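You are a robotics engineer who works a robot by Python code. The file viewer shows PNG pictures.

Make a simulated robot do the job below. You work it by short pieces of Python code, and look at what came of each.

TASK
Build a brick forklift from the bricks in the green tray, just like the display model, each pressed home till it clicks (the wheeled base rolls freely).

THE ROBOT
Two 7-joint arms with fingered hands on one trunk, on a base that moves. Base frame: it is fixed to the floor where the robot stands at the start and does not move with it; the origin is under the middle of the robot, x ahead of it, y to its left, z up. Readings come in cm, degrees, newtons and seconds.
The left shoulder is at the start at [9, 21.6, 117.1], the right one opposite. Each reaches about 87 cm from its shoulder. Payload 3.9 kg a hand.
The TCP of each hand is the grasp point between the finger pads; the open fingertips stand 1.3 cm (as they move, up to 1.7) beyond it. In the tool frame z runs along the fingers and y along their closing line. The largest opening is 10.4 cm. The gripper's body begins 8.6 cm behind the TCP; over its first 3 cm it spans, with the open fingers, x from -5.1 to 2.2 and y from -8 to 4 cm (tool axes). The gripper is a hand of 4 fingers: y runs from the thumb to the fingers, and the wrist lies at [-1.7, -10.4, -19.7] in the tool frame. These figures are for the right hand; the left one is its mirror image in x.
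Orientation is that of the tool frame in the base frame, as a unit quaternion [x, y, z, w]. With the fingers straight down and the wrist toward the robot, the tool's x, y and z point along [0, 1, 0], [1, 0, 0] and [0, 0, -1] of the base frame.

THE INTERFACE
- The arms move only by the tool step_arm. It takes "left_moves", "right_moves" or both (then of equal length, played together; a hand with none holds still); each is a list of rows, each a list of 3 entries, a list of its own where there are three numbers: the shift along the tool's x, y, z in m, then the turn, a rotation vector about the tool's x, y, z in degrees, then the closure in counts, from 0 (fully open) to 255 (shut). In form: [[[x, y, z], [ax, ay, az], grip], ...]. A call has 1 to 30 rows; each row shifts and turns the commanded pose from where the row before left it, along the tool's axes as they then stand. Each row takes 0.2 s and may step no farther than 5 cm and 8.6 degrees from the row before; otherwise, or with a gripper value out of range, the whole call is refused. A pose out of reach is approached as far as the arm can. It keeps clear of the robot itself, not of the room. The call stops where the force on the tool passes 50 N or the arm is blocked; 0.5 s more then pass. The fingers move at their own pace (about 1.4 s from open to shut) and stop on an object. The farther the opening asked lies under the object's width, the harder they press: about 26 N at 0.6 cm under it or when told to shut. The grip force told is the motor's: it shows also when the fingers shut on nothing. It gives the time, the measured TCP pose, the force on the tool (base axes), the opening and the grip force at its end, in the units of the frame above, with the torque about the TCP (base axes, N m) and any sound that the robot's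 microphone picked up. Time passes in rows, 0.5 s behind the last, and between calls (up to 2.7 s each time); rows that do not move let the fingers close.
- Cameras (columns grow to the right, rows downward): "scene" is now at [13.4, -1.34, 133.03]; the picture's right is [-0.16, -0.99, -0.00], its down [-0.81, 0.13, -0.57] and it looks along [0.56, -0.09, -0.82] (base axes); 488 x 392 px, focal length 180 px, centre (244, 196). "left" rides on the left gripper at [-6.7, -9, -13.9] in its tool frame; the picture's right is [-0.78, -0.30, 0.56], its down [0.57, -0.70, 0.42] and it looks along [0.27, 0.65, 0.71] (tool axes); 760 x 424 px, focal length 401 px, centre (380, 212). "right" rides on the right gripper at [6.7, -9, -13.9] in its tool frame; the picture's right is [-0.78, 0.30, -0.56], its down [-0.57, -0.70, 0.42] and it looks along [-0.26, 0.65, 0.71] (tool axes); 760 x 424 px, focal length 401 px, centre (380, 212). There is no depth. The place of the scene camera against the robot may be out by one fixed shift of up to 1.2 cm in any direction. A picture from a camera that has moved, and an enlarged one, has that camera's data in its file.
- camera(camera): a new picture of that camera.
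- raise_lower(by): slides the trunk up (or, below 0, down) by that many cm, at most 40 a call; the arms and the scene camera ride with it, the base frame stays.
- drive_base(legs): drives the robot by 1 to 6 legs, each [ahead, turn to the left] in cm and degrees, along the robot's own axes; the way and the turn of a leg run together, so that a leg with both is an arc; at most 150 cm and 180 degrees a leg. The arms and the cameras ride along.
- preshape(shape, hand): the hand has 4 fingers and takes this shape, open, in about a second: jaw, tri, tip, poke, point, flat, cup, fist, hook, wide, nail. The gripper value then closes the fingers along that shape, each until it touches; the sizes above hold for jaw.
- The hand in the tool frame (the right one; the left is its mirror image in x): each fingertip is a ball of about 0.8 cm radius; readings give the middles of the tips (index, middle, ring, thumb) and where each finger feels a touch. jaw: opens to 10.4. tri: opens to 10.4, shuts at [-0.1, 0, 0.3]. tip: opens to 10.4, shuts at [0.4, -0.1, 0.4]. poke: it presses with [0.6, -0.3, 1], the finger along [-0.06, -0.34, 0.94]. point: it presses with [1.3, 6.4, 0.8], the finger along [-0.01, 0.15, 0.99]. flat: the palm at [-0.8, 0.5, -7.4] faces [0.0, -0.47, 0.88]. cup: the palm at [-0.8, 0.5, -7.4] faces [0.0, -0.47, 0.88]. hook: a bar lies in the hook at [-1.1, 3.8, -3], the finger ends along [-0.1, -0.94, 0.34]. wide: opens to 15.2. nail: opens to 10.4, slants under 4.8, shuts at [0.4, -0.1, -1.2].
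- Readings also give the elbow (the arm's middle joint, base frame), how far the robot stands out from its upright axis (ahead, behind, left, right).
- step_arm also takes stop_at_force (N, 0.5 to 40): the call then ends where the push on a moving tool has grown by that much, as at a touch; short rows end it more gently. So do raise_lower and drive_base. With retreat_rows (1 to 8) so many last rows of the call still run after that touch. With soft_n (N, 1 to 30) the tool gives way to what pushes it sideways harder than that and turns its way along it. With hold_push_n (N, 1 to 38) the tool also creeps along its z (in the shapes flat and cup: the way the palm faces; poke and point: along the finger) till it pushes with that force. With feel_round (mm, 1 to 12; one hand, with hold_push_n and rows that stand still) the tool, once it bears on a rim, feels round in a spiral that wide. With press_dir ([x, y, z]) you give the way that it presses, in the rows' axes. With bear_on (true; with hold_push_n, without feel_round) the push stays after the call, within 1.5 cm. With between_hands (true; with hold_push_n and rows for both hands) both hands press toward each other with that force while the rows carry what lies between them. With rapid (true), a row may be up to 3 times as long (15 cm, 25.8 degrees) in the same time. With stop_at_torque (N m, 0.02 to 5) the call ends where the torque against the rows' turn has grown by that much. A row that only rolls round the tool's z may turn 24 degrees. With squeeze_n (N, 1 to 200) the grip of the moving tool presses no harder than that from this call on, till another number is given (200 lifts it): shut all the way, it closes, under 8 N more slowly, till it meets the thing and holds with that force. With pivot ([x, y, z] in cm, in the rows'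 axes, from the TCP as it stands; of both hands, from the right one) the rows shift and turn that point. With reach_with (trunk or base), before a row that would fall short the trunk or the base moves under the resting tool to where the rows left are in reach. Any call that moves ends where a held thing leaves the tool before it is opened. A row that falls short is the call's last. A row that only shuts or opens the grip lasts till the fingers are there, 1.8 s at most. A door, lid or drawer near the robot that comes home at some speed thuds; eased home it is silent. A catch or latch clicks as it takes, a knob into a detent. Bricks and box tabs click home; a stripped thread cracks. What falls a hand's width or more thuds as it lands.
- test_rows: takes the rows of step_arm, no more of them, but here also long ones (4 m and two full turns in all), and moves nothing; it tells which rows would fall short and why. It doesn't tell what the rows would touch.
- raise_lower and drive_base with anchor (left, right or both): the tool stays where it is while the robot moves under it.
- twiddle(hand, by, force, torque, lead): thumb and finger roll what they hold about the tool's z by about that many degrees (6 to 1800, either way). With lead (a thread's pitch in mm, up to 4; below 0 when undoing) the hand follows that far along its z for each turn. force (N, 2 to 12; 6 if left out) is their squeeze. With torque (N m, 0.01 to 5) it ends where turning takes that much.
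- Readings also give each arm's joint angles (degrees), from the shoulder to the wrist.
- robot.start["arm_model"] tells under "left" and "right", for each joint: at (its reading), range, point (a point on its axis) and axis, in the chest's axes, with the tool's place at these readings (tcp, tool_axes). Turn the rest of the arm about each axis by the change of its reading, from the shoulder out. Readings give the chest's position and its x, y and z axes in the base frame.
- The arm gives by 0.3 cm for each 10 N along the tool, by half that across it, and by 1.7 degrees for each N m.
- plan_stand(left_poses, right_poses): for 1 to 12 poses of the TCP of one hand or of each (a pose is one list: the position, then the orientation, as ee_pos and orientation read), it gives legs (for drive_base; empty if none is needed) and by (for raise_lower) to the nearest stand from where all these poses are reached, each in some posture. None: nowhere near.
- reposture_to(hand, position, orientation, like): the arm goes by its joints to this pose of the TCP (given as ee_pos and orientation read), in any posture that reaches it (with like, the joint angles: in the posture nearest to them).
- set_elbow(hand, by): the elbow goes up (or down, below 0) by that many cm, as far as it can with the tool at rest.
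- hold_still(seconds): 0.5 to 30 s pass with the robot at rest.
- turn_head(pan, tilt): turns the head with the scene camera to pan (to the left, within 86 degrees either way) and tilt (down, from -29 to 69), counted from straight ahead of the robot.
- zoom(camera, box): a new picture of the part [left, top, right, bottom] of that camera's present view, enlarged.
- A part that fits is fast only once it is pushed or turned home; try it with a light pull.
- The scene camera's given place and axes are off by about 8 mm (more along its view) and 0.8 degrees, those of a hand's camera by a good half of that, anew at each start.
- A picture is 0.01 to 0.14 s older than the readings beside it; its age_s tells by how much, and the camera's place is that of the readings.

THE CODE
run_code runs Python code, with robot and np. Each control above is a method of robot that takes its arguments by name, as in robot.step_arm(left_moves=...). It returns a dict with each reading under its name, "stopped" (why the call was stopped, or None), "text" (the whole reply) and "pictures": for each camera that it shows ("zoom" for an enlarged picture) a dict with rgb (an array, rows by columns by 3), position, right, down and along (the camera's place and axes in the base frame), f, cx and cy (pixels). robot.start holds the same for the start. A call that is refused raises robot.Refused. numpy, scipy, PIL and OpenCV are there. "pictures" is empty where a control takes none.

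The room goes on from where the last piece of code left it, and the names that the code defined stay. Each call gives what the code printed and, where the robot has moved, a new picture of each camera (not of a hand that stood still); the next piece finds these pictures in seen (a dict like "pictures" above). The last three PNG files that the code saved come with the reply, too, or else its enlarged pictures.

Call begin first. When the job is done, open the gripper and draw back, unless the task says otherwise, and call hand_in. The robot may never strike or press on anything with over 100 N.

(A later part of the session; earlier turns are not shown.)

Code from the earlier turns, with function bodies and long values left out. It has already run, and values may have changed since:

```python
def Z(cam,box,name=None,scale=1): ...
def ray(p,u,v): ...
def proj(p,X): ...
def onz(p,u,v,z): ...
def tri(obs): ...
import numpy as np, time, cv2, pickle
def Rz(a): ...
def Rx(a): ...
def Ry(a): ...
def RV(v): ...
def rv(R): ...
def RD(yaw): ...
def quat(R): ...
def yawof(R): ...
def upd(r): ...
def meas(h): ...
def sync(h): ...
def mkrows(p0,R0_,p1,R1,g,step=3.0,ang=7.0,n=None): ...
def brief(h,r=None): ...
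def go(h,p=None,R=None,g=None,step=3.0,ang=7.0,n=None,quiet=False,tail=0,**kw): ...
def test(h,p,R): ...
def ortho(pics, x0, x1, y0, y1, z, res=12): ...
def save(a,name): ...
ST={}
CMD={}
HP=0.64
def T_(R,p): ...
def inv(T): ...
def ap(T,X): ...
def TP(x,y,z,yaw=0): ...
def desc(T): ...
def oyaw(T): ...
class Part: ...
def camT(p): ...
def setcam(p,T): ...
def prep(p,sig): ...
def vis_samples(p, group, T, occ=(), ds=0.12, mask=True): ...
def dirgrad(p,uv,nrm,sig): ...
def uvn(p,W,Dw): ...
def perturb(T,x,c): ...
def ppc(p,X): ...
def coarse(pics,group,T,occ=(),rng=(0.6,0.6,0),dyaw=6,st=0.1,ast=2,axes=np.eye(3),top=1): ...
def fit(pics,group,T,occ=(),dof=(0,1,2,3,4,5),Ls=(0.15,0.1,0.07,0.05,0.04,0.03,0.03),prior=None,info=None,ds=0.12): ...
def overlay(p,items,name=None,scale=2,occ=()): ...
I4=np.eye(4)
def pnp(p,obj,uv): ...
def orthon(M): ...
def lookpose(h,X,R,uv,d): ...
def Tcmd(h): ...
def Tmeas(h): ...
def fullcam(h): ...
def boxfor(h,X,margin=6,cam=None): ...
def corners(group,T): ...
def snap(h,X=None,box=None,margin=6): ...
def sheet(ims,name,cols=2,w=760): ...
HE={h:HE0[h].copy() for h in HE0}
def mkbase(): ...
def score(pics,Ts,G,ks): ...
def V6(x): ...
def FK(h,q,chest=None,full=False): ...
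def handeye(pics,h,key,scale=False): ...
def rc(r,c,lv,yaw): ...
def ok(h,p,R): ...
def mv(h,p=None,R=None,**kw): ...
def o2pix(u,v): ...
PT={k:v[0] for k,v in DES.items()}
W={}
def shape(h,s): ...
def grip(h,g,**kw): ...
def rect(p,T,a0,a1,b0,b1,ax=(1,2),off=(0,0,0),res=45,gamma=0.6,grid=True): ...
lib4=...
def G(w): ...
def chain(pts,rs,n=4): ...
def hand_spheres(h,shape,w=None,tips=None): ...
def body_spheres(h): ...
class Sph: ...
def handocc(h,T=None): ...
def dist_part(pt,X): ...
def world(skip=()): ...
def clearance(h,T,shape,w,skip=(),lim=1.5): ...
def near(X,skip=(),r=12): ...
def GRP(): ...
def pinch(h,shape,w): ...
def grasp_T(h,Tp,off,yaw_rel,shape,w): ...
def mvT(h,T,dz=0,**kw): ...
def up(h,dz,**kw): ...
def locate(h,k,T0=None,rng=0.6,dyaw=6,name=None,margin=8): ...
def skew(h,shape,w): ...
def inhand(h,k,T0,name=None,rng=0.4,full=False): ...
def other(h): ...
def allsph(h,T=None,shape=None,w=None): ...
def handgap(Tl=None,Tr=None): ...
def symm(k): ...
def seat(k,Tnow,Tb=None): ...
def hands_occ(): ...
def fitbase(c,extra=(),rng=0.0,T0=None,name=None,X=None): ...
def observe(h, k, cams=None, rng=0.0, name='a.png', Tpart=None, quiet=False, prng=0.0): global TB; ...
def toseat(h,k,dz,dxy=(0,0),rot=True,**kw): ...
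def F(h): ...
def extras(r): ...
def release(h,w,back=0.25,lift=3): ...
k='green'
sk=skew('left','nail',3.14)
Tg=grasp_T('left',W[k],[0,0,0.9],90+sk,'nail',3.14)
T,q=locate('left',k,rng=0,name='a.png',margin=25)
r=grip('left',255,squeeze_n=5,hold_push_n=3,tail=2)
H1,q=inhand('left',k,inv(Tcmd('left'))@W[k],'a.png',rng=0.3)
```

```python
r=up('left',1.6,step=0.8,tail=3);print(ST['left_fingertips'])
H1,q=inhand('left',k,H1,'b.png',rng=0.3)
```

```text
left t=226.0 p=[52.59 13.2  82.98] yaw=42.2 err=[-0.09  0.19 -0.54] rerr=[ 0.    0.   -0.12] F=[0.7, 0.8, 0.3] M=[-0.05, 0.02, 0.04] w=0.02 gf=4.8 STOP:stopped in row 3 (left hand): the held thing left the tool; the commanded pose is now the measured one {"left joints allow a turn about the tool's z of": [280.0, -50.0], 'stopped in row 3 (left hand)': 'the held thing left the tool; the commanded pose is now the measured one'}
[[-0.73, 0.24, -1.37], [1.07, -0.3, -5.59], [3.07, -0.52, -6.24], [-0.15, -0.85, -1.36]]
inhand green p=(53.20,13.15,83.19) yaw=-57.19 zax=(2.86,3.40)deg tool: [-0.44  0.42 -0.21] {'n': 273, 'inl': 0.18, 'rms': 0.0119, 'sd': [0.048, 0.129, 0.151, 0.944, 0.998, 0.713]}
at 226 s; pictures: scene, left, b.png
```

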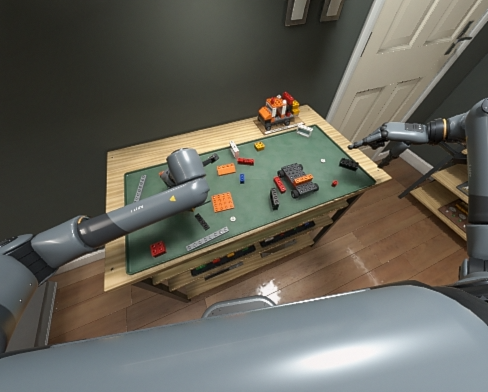

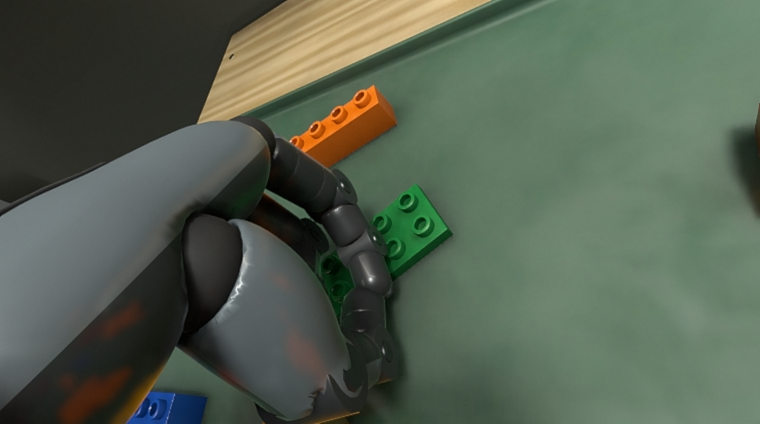

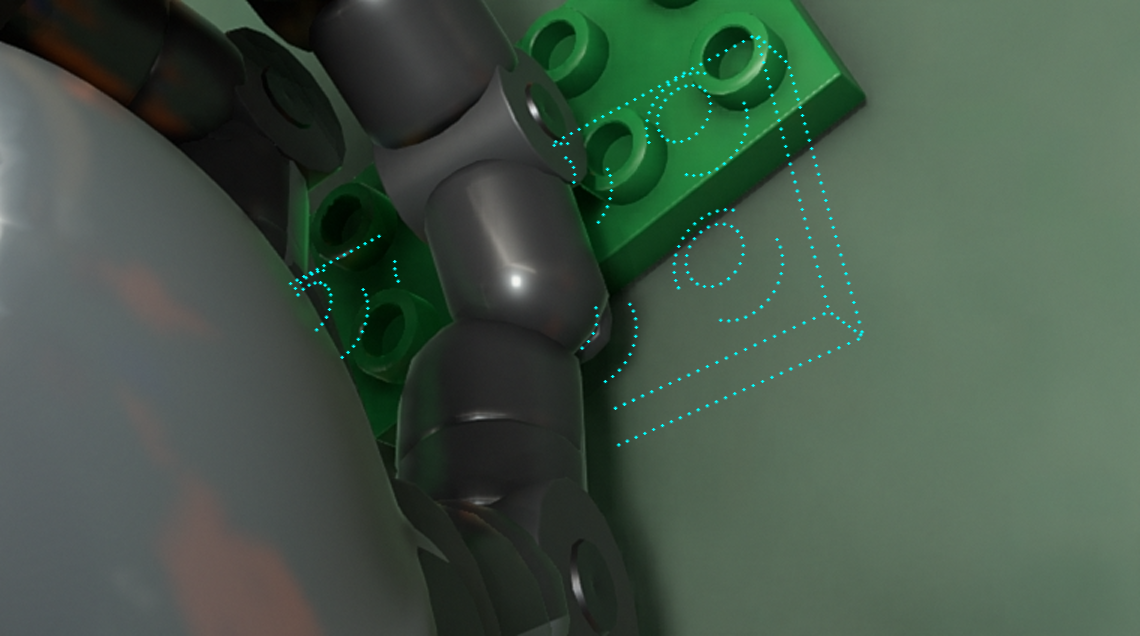

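```python
def search(h,k,T0=None,rng=2.5,dyaw=40,name=None):
    g=[(PT[k],I4)];T=W[k] if T0 is None else T0;rd=PT[k].kind=='round'
    X=np.concatenate([corners(g,TP(a,b,0)@T) for a in(-rng,rng) for b in(-rng,rng)])
    q=snap(h,X,margin=4);oc=[handocc(h)]
    T=coarse([q],g,T,oc,rng=(rng,rng,0),dyaw=0 if rd else dyaw,st=0.2,ast=4)
    T=coarse([q],g,T,oc,rng=(0.3,0.3,0),dyaw=0 if rd else 4,st=0.1,ast=1)
    T,q=locate(h,k,T,rng=0,name=name);return T
_locate=locate
exec(lib4.split('def locate')[1].join(['def locate','']).replace("    return T,q","    LOC.update(inf)\n    if inf['inl']<0.5: raise RuntimeError('poor fit')\n    return T,q"))
LOC={}
up('left',4,quiet=True)
mv('left',[50,19,90],RD(10),quiet=True,tail=2)
W[k]=search('left',k,name='a.png')
shape('left','poke');print(ST['left_fingertips'])
def touch_at(h,X,R,tip,z0=0.5,lim=1.5,n=14,dz=0.1,log=False):
    # X: point to touch; tip: lowest point of the finger in the tool frame
    mv(h,np.array(X)+[0,0,z0+1]-R@tip,R,quiet=True);up(h,-1,step=0.5,quiet=True,tail=1);L=[]
    for i in range(n):
        r=up(h,-dz,tail=3,quiet=True);L.append((round(ap(Tcmd(h),tip)[2]-X[2],2),round(ap(Tmeas(h),tip)[2]-X[2],2),round(F(h)[2],1)))
        if F(h)[2]>lim: break
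    print([tuple(map(float,l)) for l in L],extras(r))
tipL=np.array(ST['left_fingertips'][0])+[0,0,0.8]
touch_at('left',ap(W[k],[0.8,0.8,HP]),RD(10),tipL,z0=0.8,lim=5);up('left',1.5,quiet=True)
touch_at('left',ap(W[k],[0,0,HP]),RD(10),tipL,z0=0.8,lim=5);up('left',2,quiet=True)
```

```text
locate green p=(54.81,14.04,82.43) yaw=-43.35 zax=(0.00,0.00)deg {'n': 577, 'inl': 0.87, 'rms': 0.0078, 'sd': [0.014, 0.005, 0.025, 0.089]}
[[-0.68, -0.73, 0.01], [1.1, -0.25, -4.21], [3.03, -0.85, -4.83], [-1.81, 0.26, -3.31]]
[(0.7, 0.62, -0.1), (0.6, 0.63, -0.0), (0.5, 0.37, -0.1), (0.4, 0.49, 2.7), (0.3, 0.35, 4.0), (0.2, 0.35, 4.7), (0.1, 0.37, 4.9), (0.0, 0.26, 6.7)] {}
[(0.7, 0.78, 2.1), (0.6, 0.65, 2.6), (0.5, 0.59, 4.3), (0.4, 0.69, 6.8)] {}
at 254 s; pictures: scene, left, a.png
```

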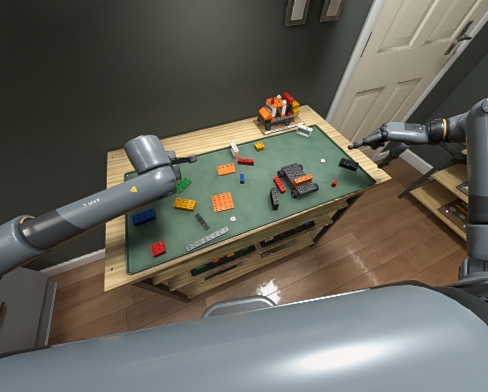

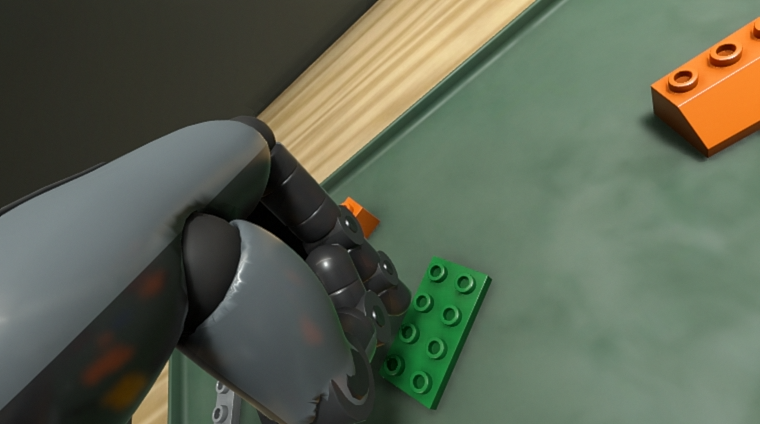

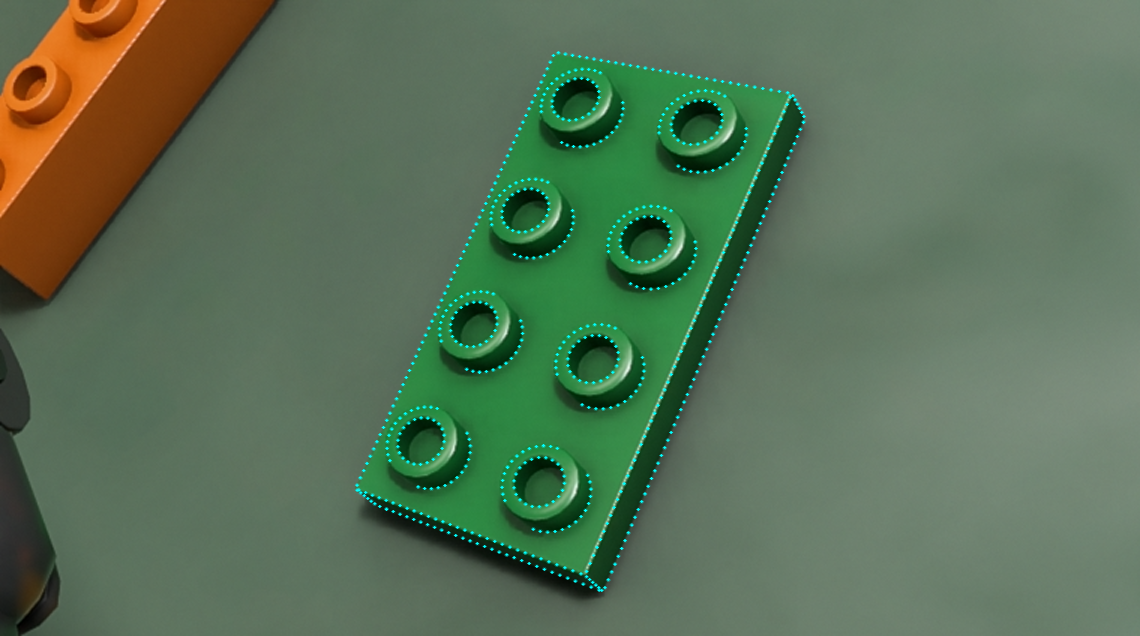

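```python
up('left',2,quiet=True)
shape('left','tri');grip('left',G(4.3),quiet=True,tail=1)
W[k]=search('left',k,rng=1,dyaw=16)
def descend_touch(h,lim=1.0,n=8,dz=0.1):
    for i in range(n):
        r=up(h,-dz,tail=3,quiet=True)
        if F(h)[2]>lim: break
    print('touch after',i+1,'F',F(h),'M',ST[h+'_moment'],extras(r));return F(h)[2]>lim
Tg=grasp_T('left',W[k],[0,0,0.92],90,'tri',3.14);print(yawof(Tg[:3,:3]),clearance('left',Tg,'tri',4.3))
mvT('left',Tg,2,quiet=True,tail=1);mvT('left',Tg,0.8,step=0.4,quiet=True,tail=2)
W[k],q=locate('left',k,rng=0.3)
Tg=grasp_T('left',W[k],[0,0,0.92],90,'tri',3.14)
mvT('left',Tg,0.3,step=0.4,quiet=True,tail=2);descend_touch('left')
r=grip('left',255,squeeze_n=1.5,tail=4);print(ST['left_fingertips'])
H1,q=inhand('left',k,inv(Tcmd('left'))@W[k],'a.png',rng=0.3)
```

```text
locate green p=(54.91,14.01,82.58) yaw=-43.15 zax=(0.00,0.00)deg {'n': 480, 'inl': 0.93, 'rms': 0.0079, 'sd': [0.01, 0.01, 0.026, 0.101]}
46.85394398108508 {'green': 0.57, 'tray': 0.27}
locate green p=(54.88,14.15,82.54) yaw=-42.70 zax=(0.00,0.00)deg {'n': 434, 'inl': 0.85, 'rms': 0.0077, 'sd': [0.006, 0.019, 0.03, 0.14]}
touch after 4 F [-0.16  0.06  1.73] M [-0.09, 0.07, -0.01] {}
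left t=270.9 p=[55.05 14.03 83.98] yaw=47.3 err=[ 0.1  -0.09  0.27] rerr=[ 0.09 -0.4   0.03] F=[1.6, 2.5, 6.6] M=[0.07, -0.12, 0.06] w=1.04 gf=1.4 {'left_mean force': [0.05, 0.91, 4.4], 'right_mean force': [-0.08, 0.05, 0.3], "left joints allow a turn about the tool's z of": [280.0, -50.0]}
[[-0.75, 1.09, 0.39], [1.08, 1.58, 0.48], [2.99, -0.57, -5.44], [0.02, -1.79, 0.4]]
inhand green p=(54.62,13.81,82.17) yaw=-45.39 zax=(0.65,-0.14)deg tool: [ 0.04 -0.46  1.54] {'n': 287, 'inl': 0.91, 'rms': 0.0061, 'sd': [0.012, 0.028, 0.042, 0.435, 0.495, 0.21]}
at 271 s; pictures: scene, left, a.png
```

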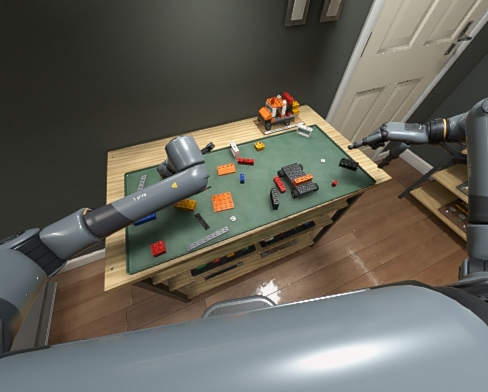

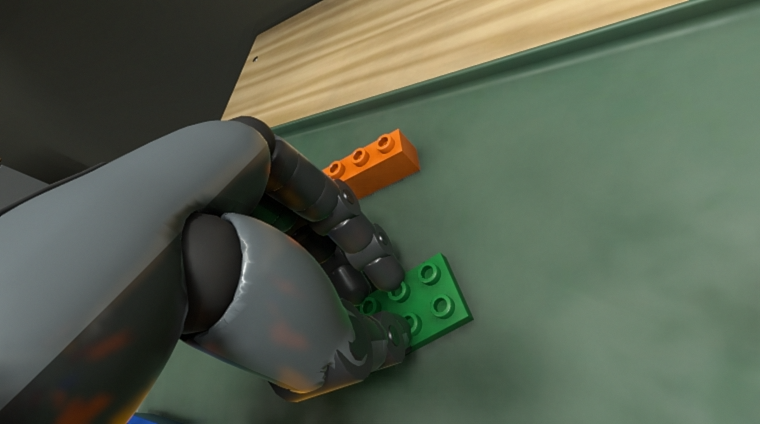

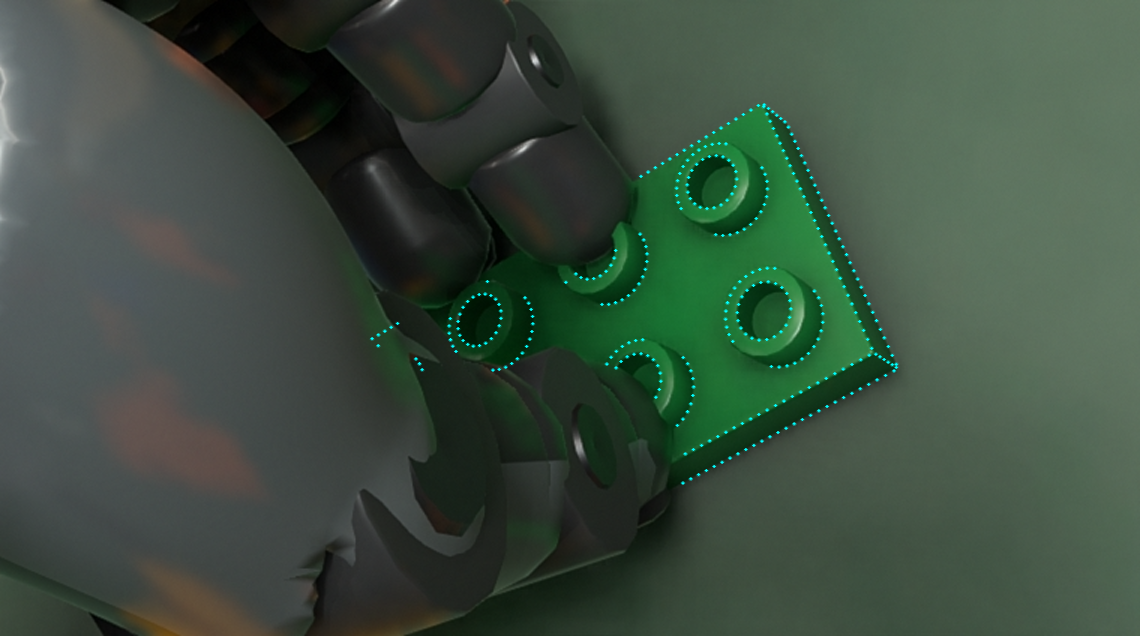

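```python
r=grip('left',G(4.3),tail=2)
up('left',0.4,quiet=True,tail=2)
W[k],q=locate('left',k,T0=Tcmd('left')@TP(0,0,0.4)@H1,rng=0.5)
Tg=grasp_T('left',W[k],[0,0,0.92],90,'tri',3.14)
mvT('left',Tg,0.3,step=0.4,quiet=True,tail=2);descend_touch('left',lim=0.8)
for w in (3.2,2.7):
    r=grip('left',G(w),squeeze_n=3,tail=3);print(ST['left_fingertips'])
H1,q=inhand('left',k,inv(Tcmd('left'))@W[k],'a.png',rng=0.3)
```

```text
left t=275.3 p=[55.25 14.04 83.98] yaw=47.2 err=[ 0.3  -0.08  0.27] rerr=[-0.06 -0.47 -0.12] F=[0.0, -0.6, -0.3] M=[-0.02, 0.04, -0.01] w=4.01 gf=0.1 {'left_mean force': [0.1, 0.27, 1.01], 'right_mean force': [-0.08, -0.12, 0.22], "left joints allow a turn about the tool's z of": [280.0, -50.0]}
locate green p=(54.71,13.88,82.47) yaw=-44.91 zax=(0.65,-0.16)deg {'n': 425, 'inl': 0.9, 'rms': 0.0066, 'sd': [0.005, 0.017, 0.027, 0.13]}
touch after 5 F [-0.22  0.48  3.87] M [-0.04, 0.06, -0.03] {}
left t=284.1 p=[54.74 13.72 83.74] yaw=45.3 err=[-0.05 -0.13  0.2 ] rerr=[-0.18 -0.42  0.25] F=[0.6, 0.5, 3.1] M=[-0.03, 0.02, -0.01] w=3.13 gf=0.6 {'left_mean force': [-0.24, 0.19, 5.26], 'right_mean force': [-0.06, -0.02, -0.12], "left joints allow a turn about the tool's z of": [280.0, -50.0]}
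[[-0.95, 2.36, 0.43], [1.16, 2.32, 0.43], [3.05, -0.55, -5.78], [0.01, -2.27, 0.35]]
left t=285.5 p=[54.76 13.76 83.81] yaw=45.2 err=[-0.03 -0.09  0.27] rerr=[-0.28 -0.38  0.14] F=[-0.5, 1.0, 7.4] M=[0.02, -0.04, 0.0] w=2.61 gf=0.9 {'left_mean force': [-0.64, 0.45, 5.64], 'right_mean force': [0.22, 0.21, -0.05], "left joints allow a turn about the tool's z of": [280.0, -50.0]}
[[-0.87, 2.1, 0.41], [1.1, 2.08, 0.37], [3.0, -0.69, -5.72], [0.01, -2.12, 0.25]]
inhand green p=(54.77,13.86,82.24) yaw=-45.70 zax=(0.68,-0.15)deg tool: [ 0.02 -0.01  1.3 ] {'n': 351, 'inl': 0.91, 'rms': 0.0075, 'sd': [0.011, 0.026, 0.036, 0.383, 0.428, 0.197]}
at 286 s; pictures: scene, left, a.png
```

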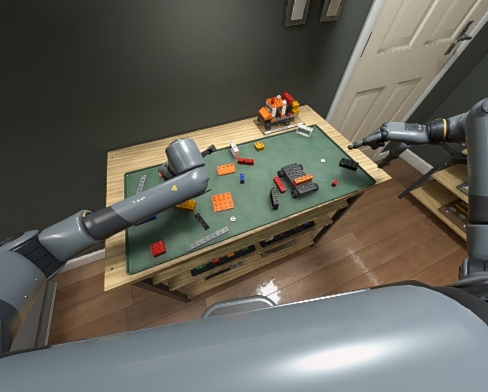

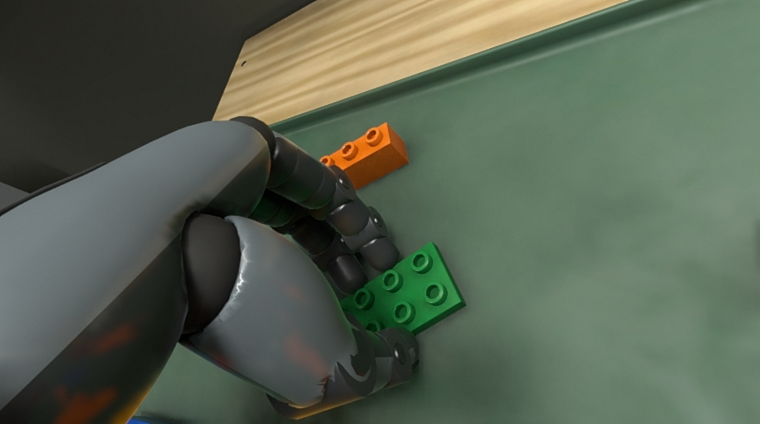

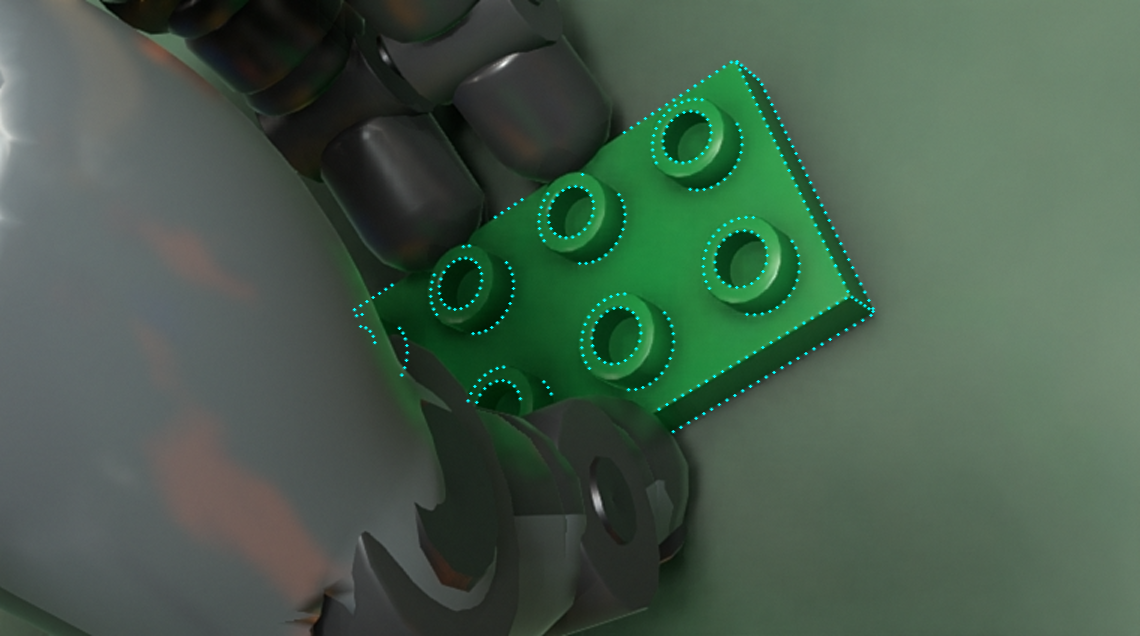

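```python
r=up('left',0.8,step=0.2,tail=3);print(ST['left_fingertips'])
H1,q=inhand('left',k,H1,'a.png',rng=0.6)
r=upd(robot.hold_still(seconds=5));brief('left',r)
H1,q=inhand('left',k,H1,'b.png',rng=0.3)
```

```text
left t=289.3 p=[54.82 13.6  84.17] yaw=45.2 err=[ 0.03 -0.25 -0.17] rerr=[-0.28 -0.38  0.14] F=[0.5, -0.4, 0.6] M=[0.01, -0.02, -0.02] w=2.72 gf=0.1 STOP:stopped in row 5 (left hand): the held thing left the tool; the commanded pose is now the measured one {"left joints allow a turn about the tool's z of": [280.0, -50.0], 'stopped in row 5 (left hand)': 'the held thing left the tool; the commanded pose is now the measured one'}
[[-0.87, 2.1, 0.41], [1.1, 2.08, 0.37], [3.01, -0.65, -5.42], [-0.05, -2.18, 0.22]]
inhand green p=(54.71,13.61,82.34) yaw=-45.39 zax=(0.33,0.19)deg tool: [ 0.1  -0.07  1.82] {'n': 379, 'inl': 0.89, 'rms': 0.0065, 'sd': [0.011, 0.026, 0.038, 0.328, 0.411, 0.182]}
left t=295.7 p=[54.82 13.61 84.17] yaw=45.2 err=[0.   0.01 0.  ] rerr=[0. 0. 0.] F=[-0.5, 0.1, 0.6] M=[-0.03, 0.0, 0.01] w=2.72 gf=0.0 {'left_mean force': [0.05, 0.13, 0.07], 'right_mean force': [0.07, 0.09, 0.01]}
inhand green p=(54.72,13.61,82.35) yaw=-45.40 zax=(0.34,0.19)deg tool: [ 0.1  -0.07  1.82] {'n': 378, 'inl': 0.9, 'rms': 0.0066, 'sd': [0.011, 0.026, 0.038, 0.332, 0.408, 0.181]}
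at 296 s; pictures: scene, left, a.png, b.png
```

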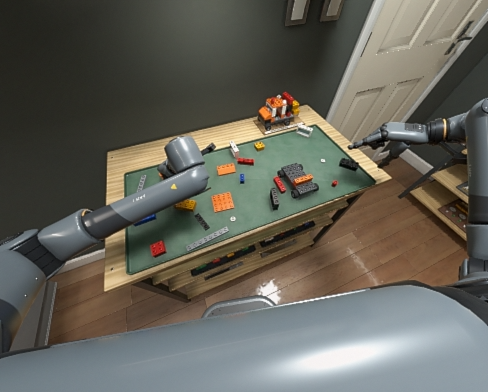

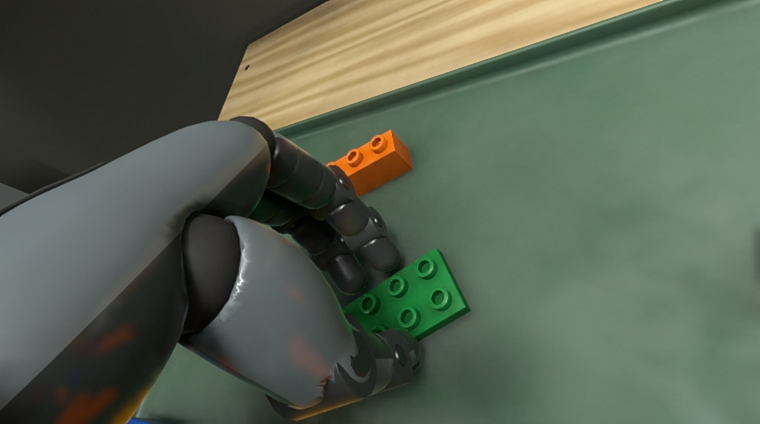

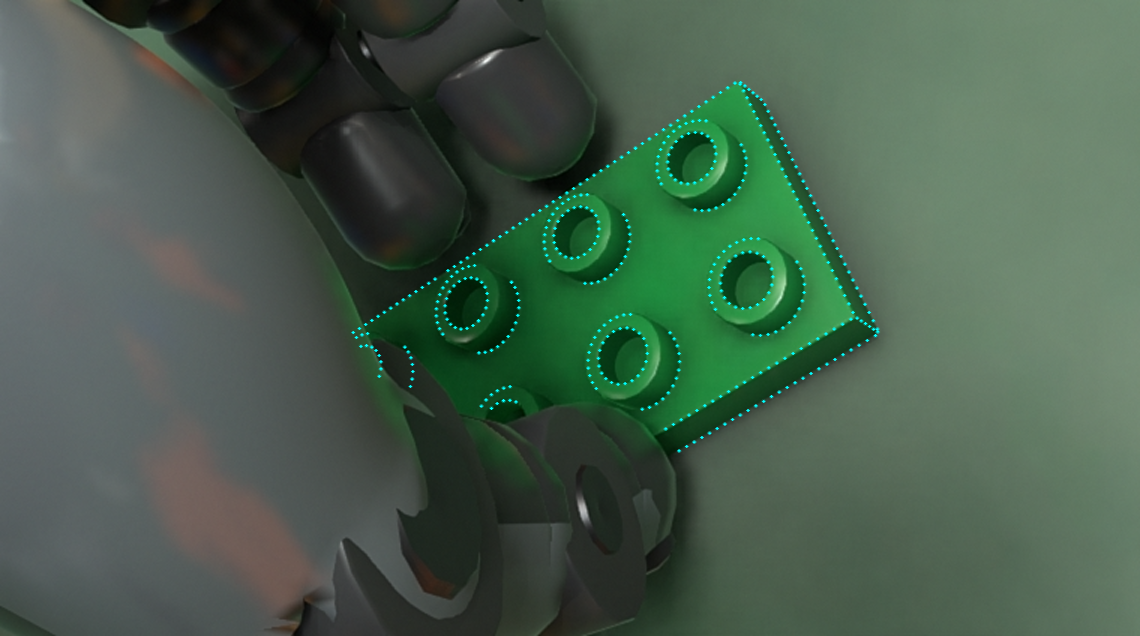

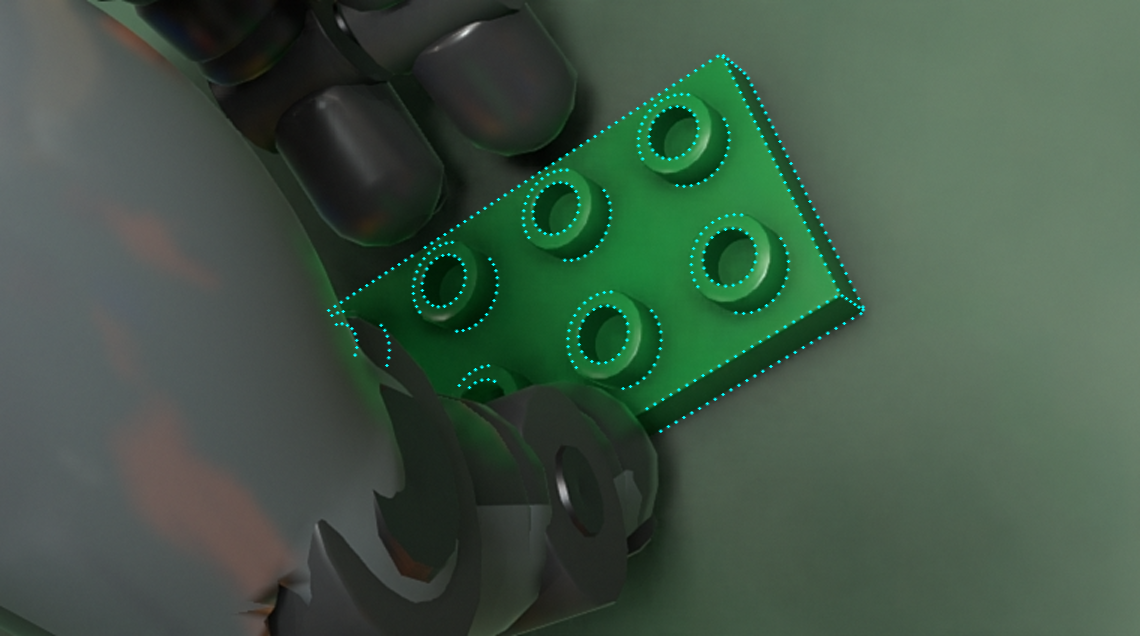

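```python
W[k]=Tcmd('left')@H1;W[k]=TP(*W[k][:3,3],oyaw(W[k]))
up('left',8,quiet=True)
Xh=np.array([58,2,98.])
mv('left',Xh,RD(0),quiet=True)
shape('left','nail');grip('left',G(2.2),tail=2,quiet=True)
R=RD(66)@Rx(-42);p=lookpose('right',Xh+[0,0,1],R,(200,110),30);print(p,ap(T_(R,p),HE['right'][:3,3]),handgap(Tr=T_(R,p)),clearance('right',T_(R,p),'tip',9.8))
print(ok('right',p,R))
R=RD(66)@Rx(-32);p=lookpose('right',Xh+[0,0,1],R,(250,70),30);print(p,ap(T_(R,p),HE['right'][:3,3]),handgap(Tr=T_(R,p)),clearance('right',T_(R,p),'tip',9.8))
print(ok('right',p,R))
```

```text
[ 64.3  -15.    98.55] [ 51.72 -27.01 103.35] 9.9 {'tray': 11.29}
True
[ 62.95 -15.6   96.84] [ 50.81 -26.63 104.36] 10.0 {'tray': 10.34}
True
at 305 s; pictures: scene, left
```

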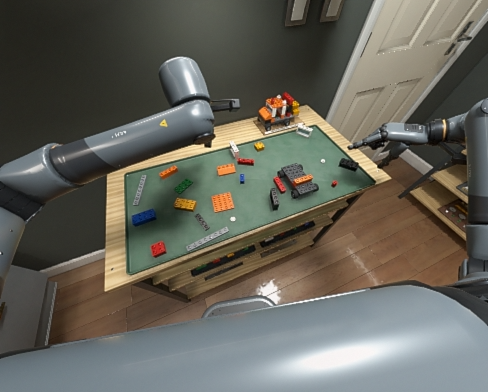

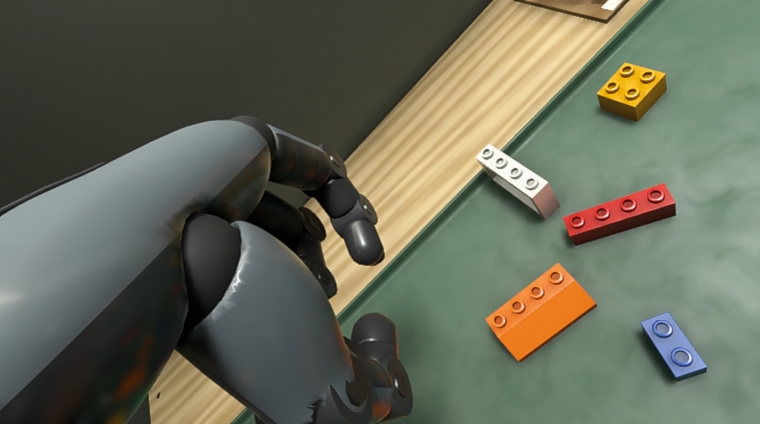

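```python
mv('right',[54,-36,102],RD(60)@Rx(-25),quiet=True)
R=RD(66)@Rx(-32);p=lookpose('right',Xh+[0,0,1],R,(250,70),25);mv('right',p,R,tail=2,quiet=True)
c=ap(Tcmd('right'),HE['right'][:3,3]);xa=(Xh-c)/np.linalg.norm(Xh-c);ya=np.cross([0,0,-1],xa);ya/=np.linalg.norm(ya);RL=np.stack([xa,ya,np.cross(xa,ya)],1);print(RL)
mv('left',Xh,RL,tail=2,quiet=True)
ims=[]
for s,w in [('nail',2.2),('nail',1.0),('nail',4.2),('tip',2.2)]:
    if ST['left_shape']!=s: shape('left',s)
    grip('left',G(w),quiet=True,tail=3);print(s,ST['left_gripper_width'],ST['left_fingertips'])
    q=snap('right',ap(Tcmd('left'),[[0,-4,-2.5],[0,4,-2.5],[0,-4,1.5],[0,4,1.5]]));o=rect(q,Tcmd('left'),-4.5,4.5,-3,2,off=(-0.5,0,0),res=90,gamma=0.5)
    for t in ST['left_fingertips'][::3]: cv2.circle(o,(int((4.5+t[1])*90),int((t[2]+3)*90)),72,(0,255,255),1);cv2.circle(o,(int((4.5+t[1])*90),int((t[2]+3)*90)),3,(0,255,255),1)
    ims.append(o)
sheet(ims,'a.png',cols=2,w=810)
```

```text
[[ 0.24  0.97 -0.05]
 [ 0.95 -0.24 -0.21]
 [-0.22  0.   -0.98]]
nail 2.29 [[-0.93, 1.82, -1.22], [1.11, -0.37, -4.62], [3.01, -0.65, -5.42], [-0.15, -2.01, -1.34]]
nail 1.11 [[-0.75, 1.12, -1.2], [1.08, -0.31, -4.6], [3.01, -0.65, -5.42], [-0.17, -1.39, -1.27]]
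nail 4.2 [[-1.02, 2.66, -1.22], [1.08, -0.31, -4.6], [3.01, -0.65, -5.42], [-0.01, -2.98, -1.3]]
tip 2.36 [[-0.79, 1.83, 0.32], [1.08, -0.31, -4.6], [3.01, -0.65, -5.42], [0.0, -1.98, 0.29]]
at 322 s; pictures: scene, right, left, a.png
```

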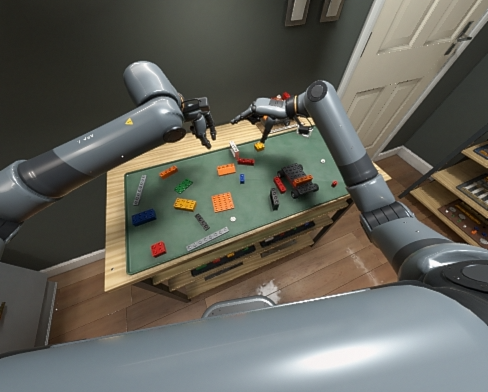

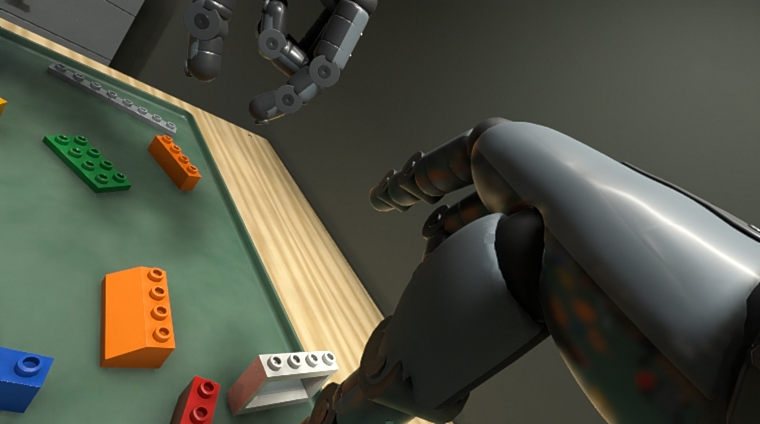

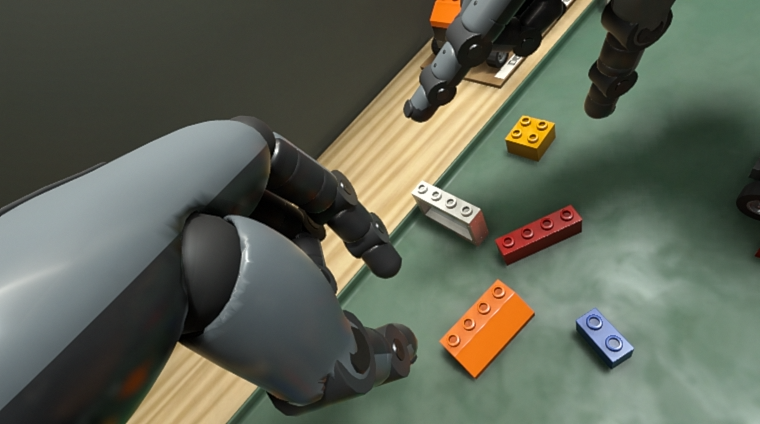

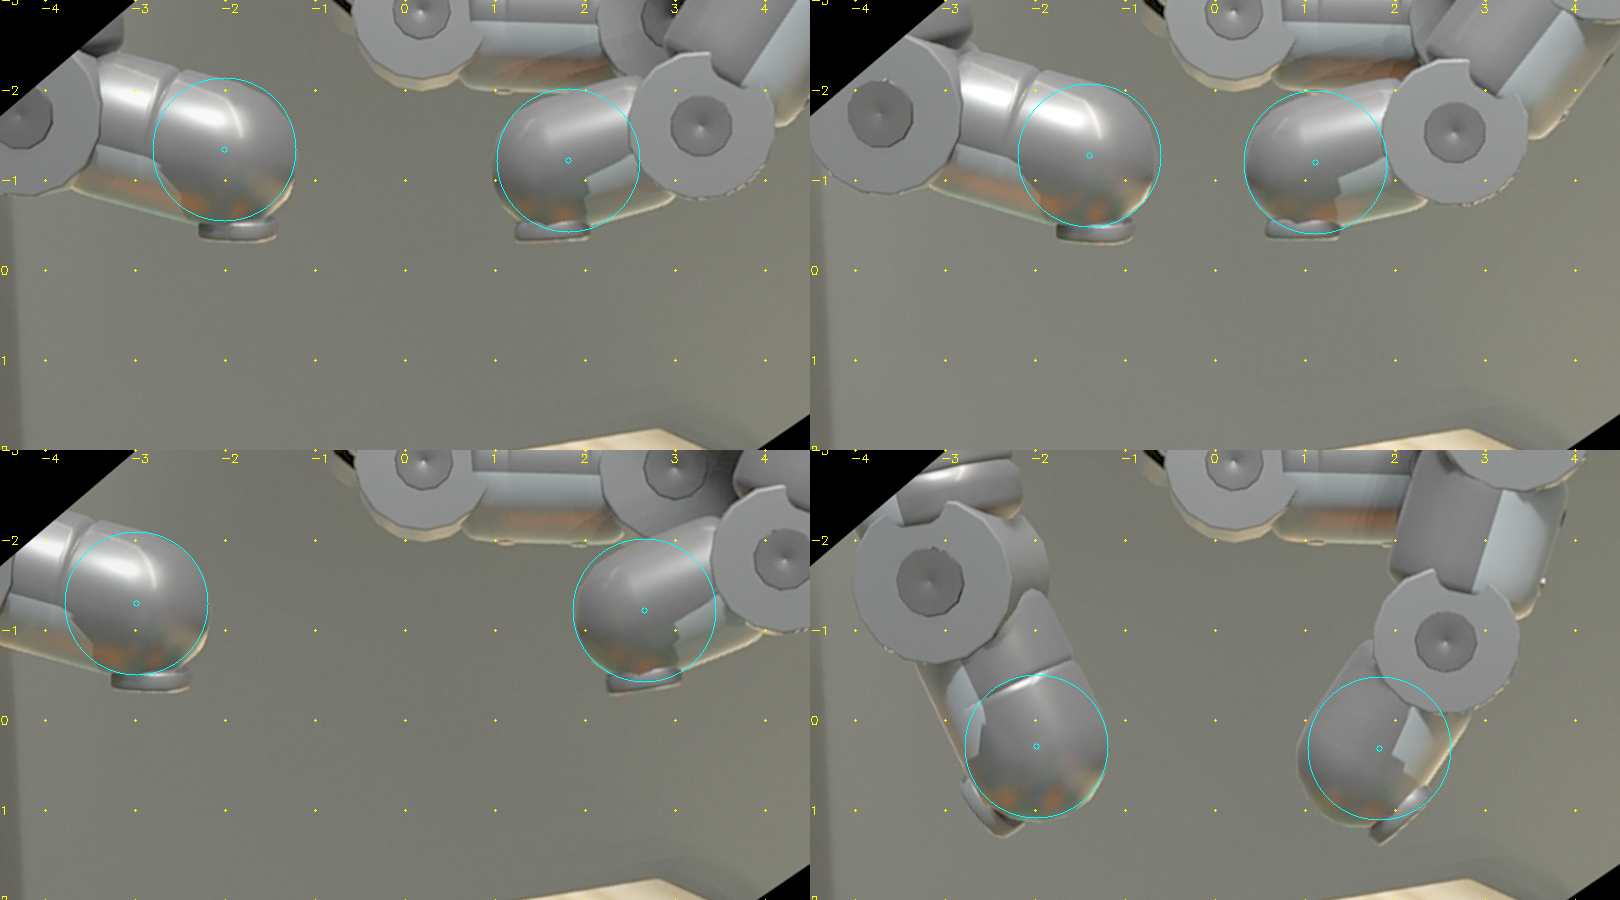

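```python
mv('right',[54,-38,102],RD(60)@Rx(-25),quiet=True)
mv('left',[54,14,92],RD(45),quiet=True)
shape('left','nail');grip('left',G(4.0),quiet=True,tail=1)
sk=skew('left','nail',2.7)
Tg=grasp_T('left',W[k],[0,0,0.9],90+sk,'nail',3.14);mvT('left',Tg,3,quiet=True,tail=1)
W[k],q=locate('left',k,rng=0.6)
Tg=grasp_T('left',W[k],[0,0,0.9],90+sk,'nail',3.14);mvT('left',Tg,0.9,step=0.5,quiet=True,tail=2)
W[k],q=locate('left',k,rng=0.3)
Tg=grasp_T('left',W[k],[0,0,0.9],90+sk,'nail',3.14);print(clearance('left',Tg,'nail',4.0))
mvT('left',Tg,0.3,step=0.4,quiet=True,tail=2);descend_touch('left',lim=0.8)
for w in (3.0,2.45):
    r=grip('left',G(w),squeeze_n=5,tail=3);print(ST['left_fingertips'])
    H1,q=inhand('left',k,inv(Tcmd('left'))@W[k],'a.png',rng=0.3)
```

```text
locate green p=(54.76,13.41,82.19) yaw=-45.20 zax=(0.00,0.00)deg {'n': 476, 'inl': 0.92, 'rms': 0.0059, 'sd': [0.004, 0.013, 0.023, 0.101]}
locate green p=(54.72,13.60,82.33) yaw=-45.49 zax=(0.00,0.00)deg {'n': 429, 'inl': 0.88, 'rms': 0.0068, 'sd': [0.004, 0.017, 0.024, 0.134]}
{'orangeB': 1.38, 'green': 0.44, 'tray': -0.02}
touch after 4 F [0.13 0.52 1.25] M [0.04, -0.03, 0.02] {}
left t=343.7 p=[54.38 14.14 81.96] yaw=54.8 err=[-0.01  0.19  0.08] rerr=[ 0.03  0.11 -0.21] F=[0.2, -0.7, -0.4] M=[0.0, -0.01, 0.01] w=3.12 gf=0.0 {'left_mean force': [0.08, 0.15, 0.51], 'right_mean force': [-0.1, -0.01, 0.07], "left joints allow a turn about the tool's z of": [110.0, -40.0]}
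[[-0.94, 2.27, -1.23], [1.13, -0.34, -4.55], [3.01, -0.65, -5.42], [-0.08, -2.39, -1.29]]
inhand green p=(54.71,13.62,82.30) yaw=-45.33 zax=(0.18,0.18)deg tool: [-0.46 -0.09 -0.41] {'n': 392, 'inl': 0.9, 'rms': 0.0069, 'sd': [0.008, 0.025, 0.03, 0.335, 0.352, 0.192]}
left t=346.5 p=[54.44 13.98 82.23] yaw=54.8 err=[0.05 0.03 0.35] rerr=[ 0.11 -0.03 -0.21] F=[1.3, 1.5, 7.2] M=[0.02, -0.11, 0.01] w=2.61 gf=4.8 {'left_mean force': [0.73, -0.12, 2.61], 'right_mean force': [0.04, 0.15, 0.06], "left joints allow a turn about the tool's z of": [110.0, -40.0]}
[[-0.96, 2.0, -1.15], [1.16, -0.33, -5.48], [3.0, -0.62, -6.14], [0.08, -2.14, -1.42]]
inhand green p=(54.76,13.71,82.09) yaw=-43.97 zax=(0.32,0.23)deg tool: [-0.44  0.02 -0.21] {'n': 397, 'inl': 0.88, 'rms': 0.0071, 'sd': [0.007, 0.024, 0.029, 0.314, 0.342, 0.177]}
at 347 s; pictures: scene, right, left, a.png
```

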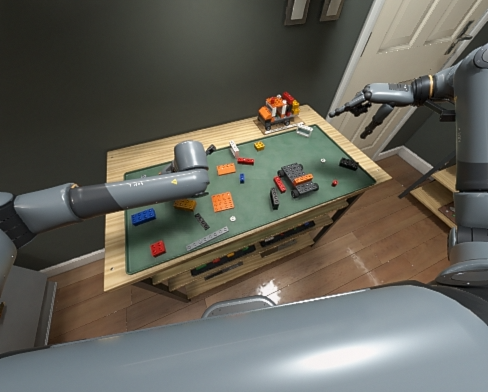

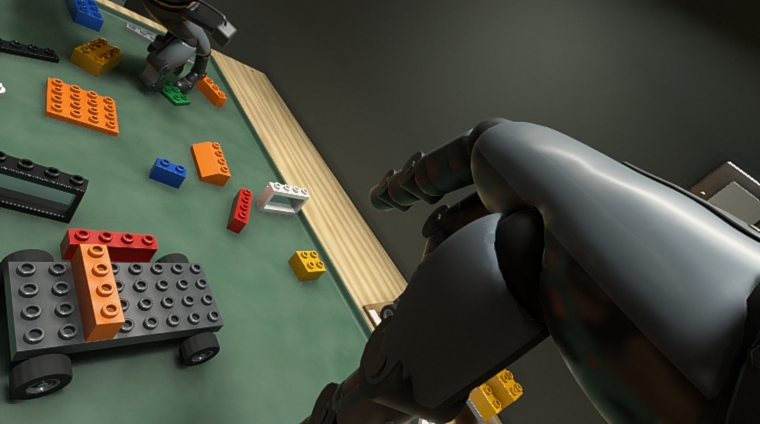

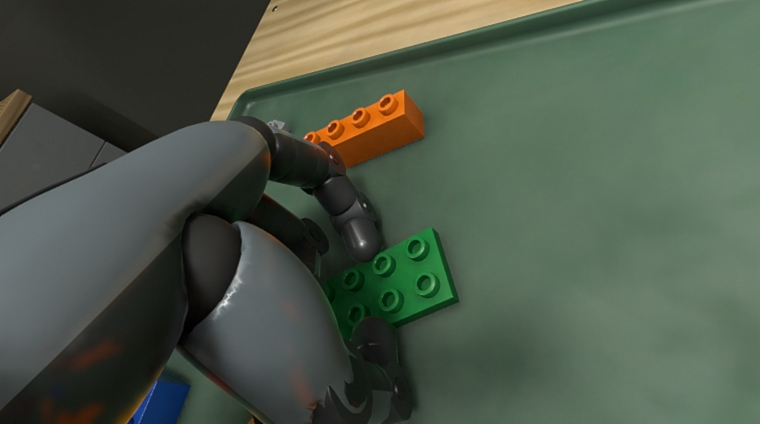

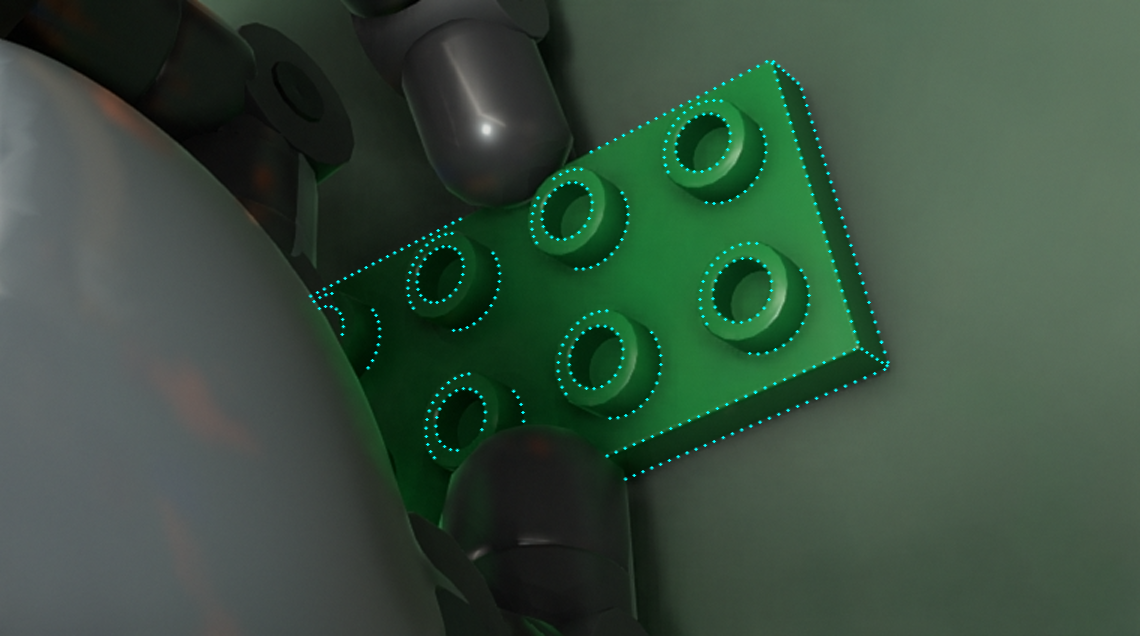

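```python
r=up('left',1.2,step=0.4,tail=3);print(ST['left_fingertips'])
H1,q=inhand('left',k,H1,'a.png',rng=0.6)
```

```text
left t=350.3 p=[54.5  14.03 82.93] yaw=54.8 err=[ 0.11  0.08 -0.15] rerr=[ 0.03  0.11 -0.21] F=[-0.1, -0.8, -0.3] M=[-0.04, -0.01, 0.0] w=2.45 gf=0.1 STOP:stopped in row 6 (left hand): the held thing left the tool; the commanded pose is now the measured one {'left_mean force': [-0.2, 0.94, 0.41], 'right_mean force': [0.76, -0.56, -0.34], "left joints allow a turn about the tool's z of": [110.0, -40.0], 'stopped in row 6 (left hand)': 'the held thing left the tool; the commanded pose is now the measured one'}
[[-0.94, 2.06, -1.11], [1.05, -0.28, -4.55], [3.0, -0.73, -5.39], [-0.14, -2.14, -1.37]]
inhand green p=(55.49,14.44,82.66) yaw=-47.32 zax=(-3.58,-3.98)deg tool: [-0.57  0.91  0.27] {'n': 395, 'inl': 0.84, 'rms': 0.0076, 'sd': [0.008, 0.028, 0.031, 0.363, 0.331, 0.194]}
at 351 s; pictures: scene, left, a.png
```

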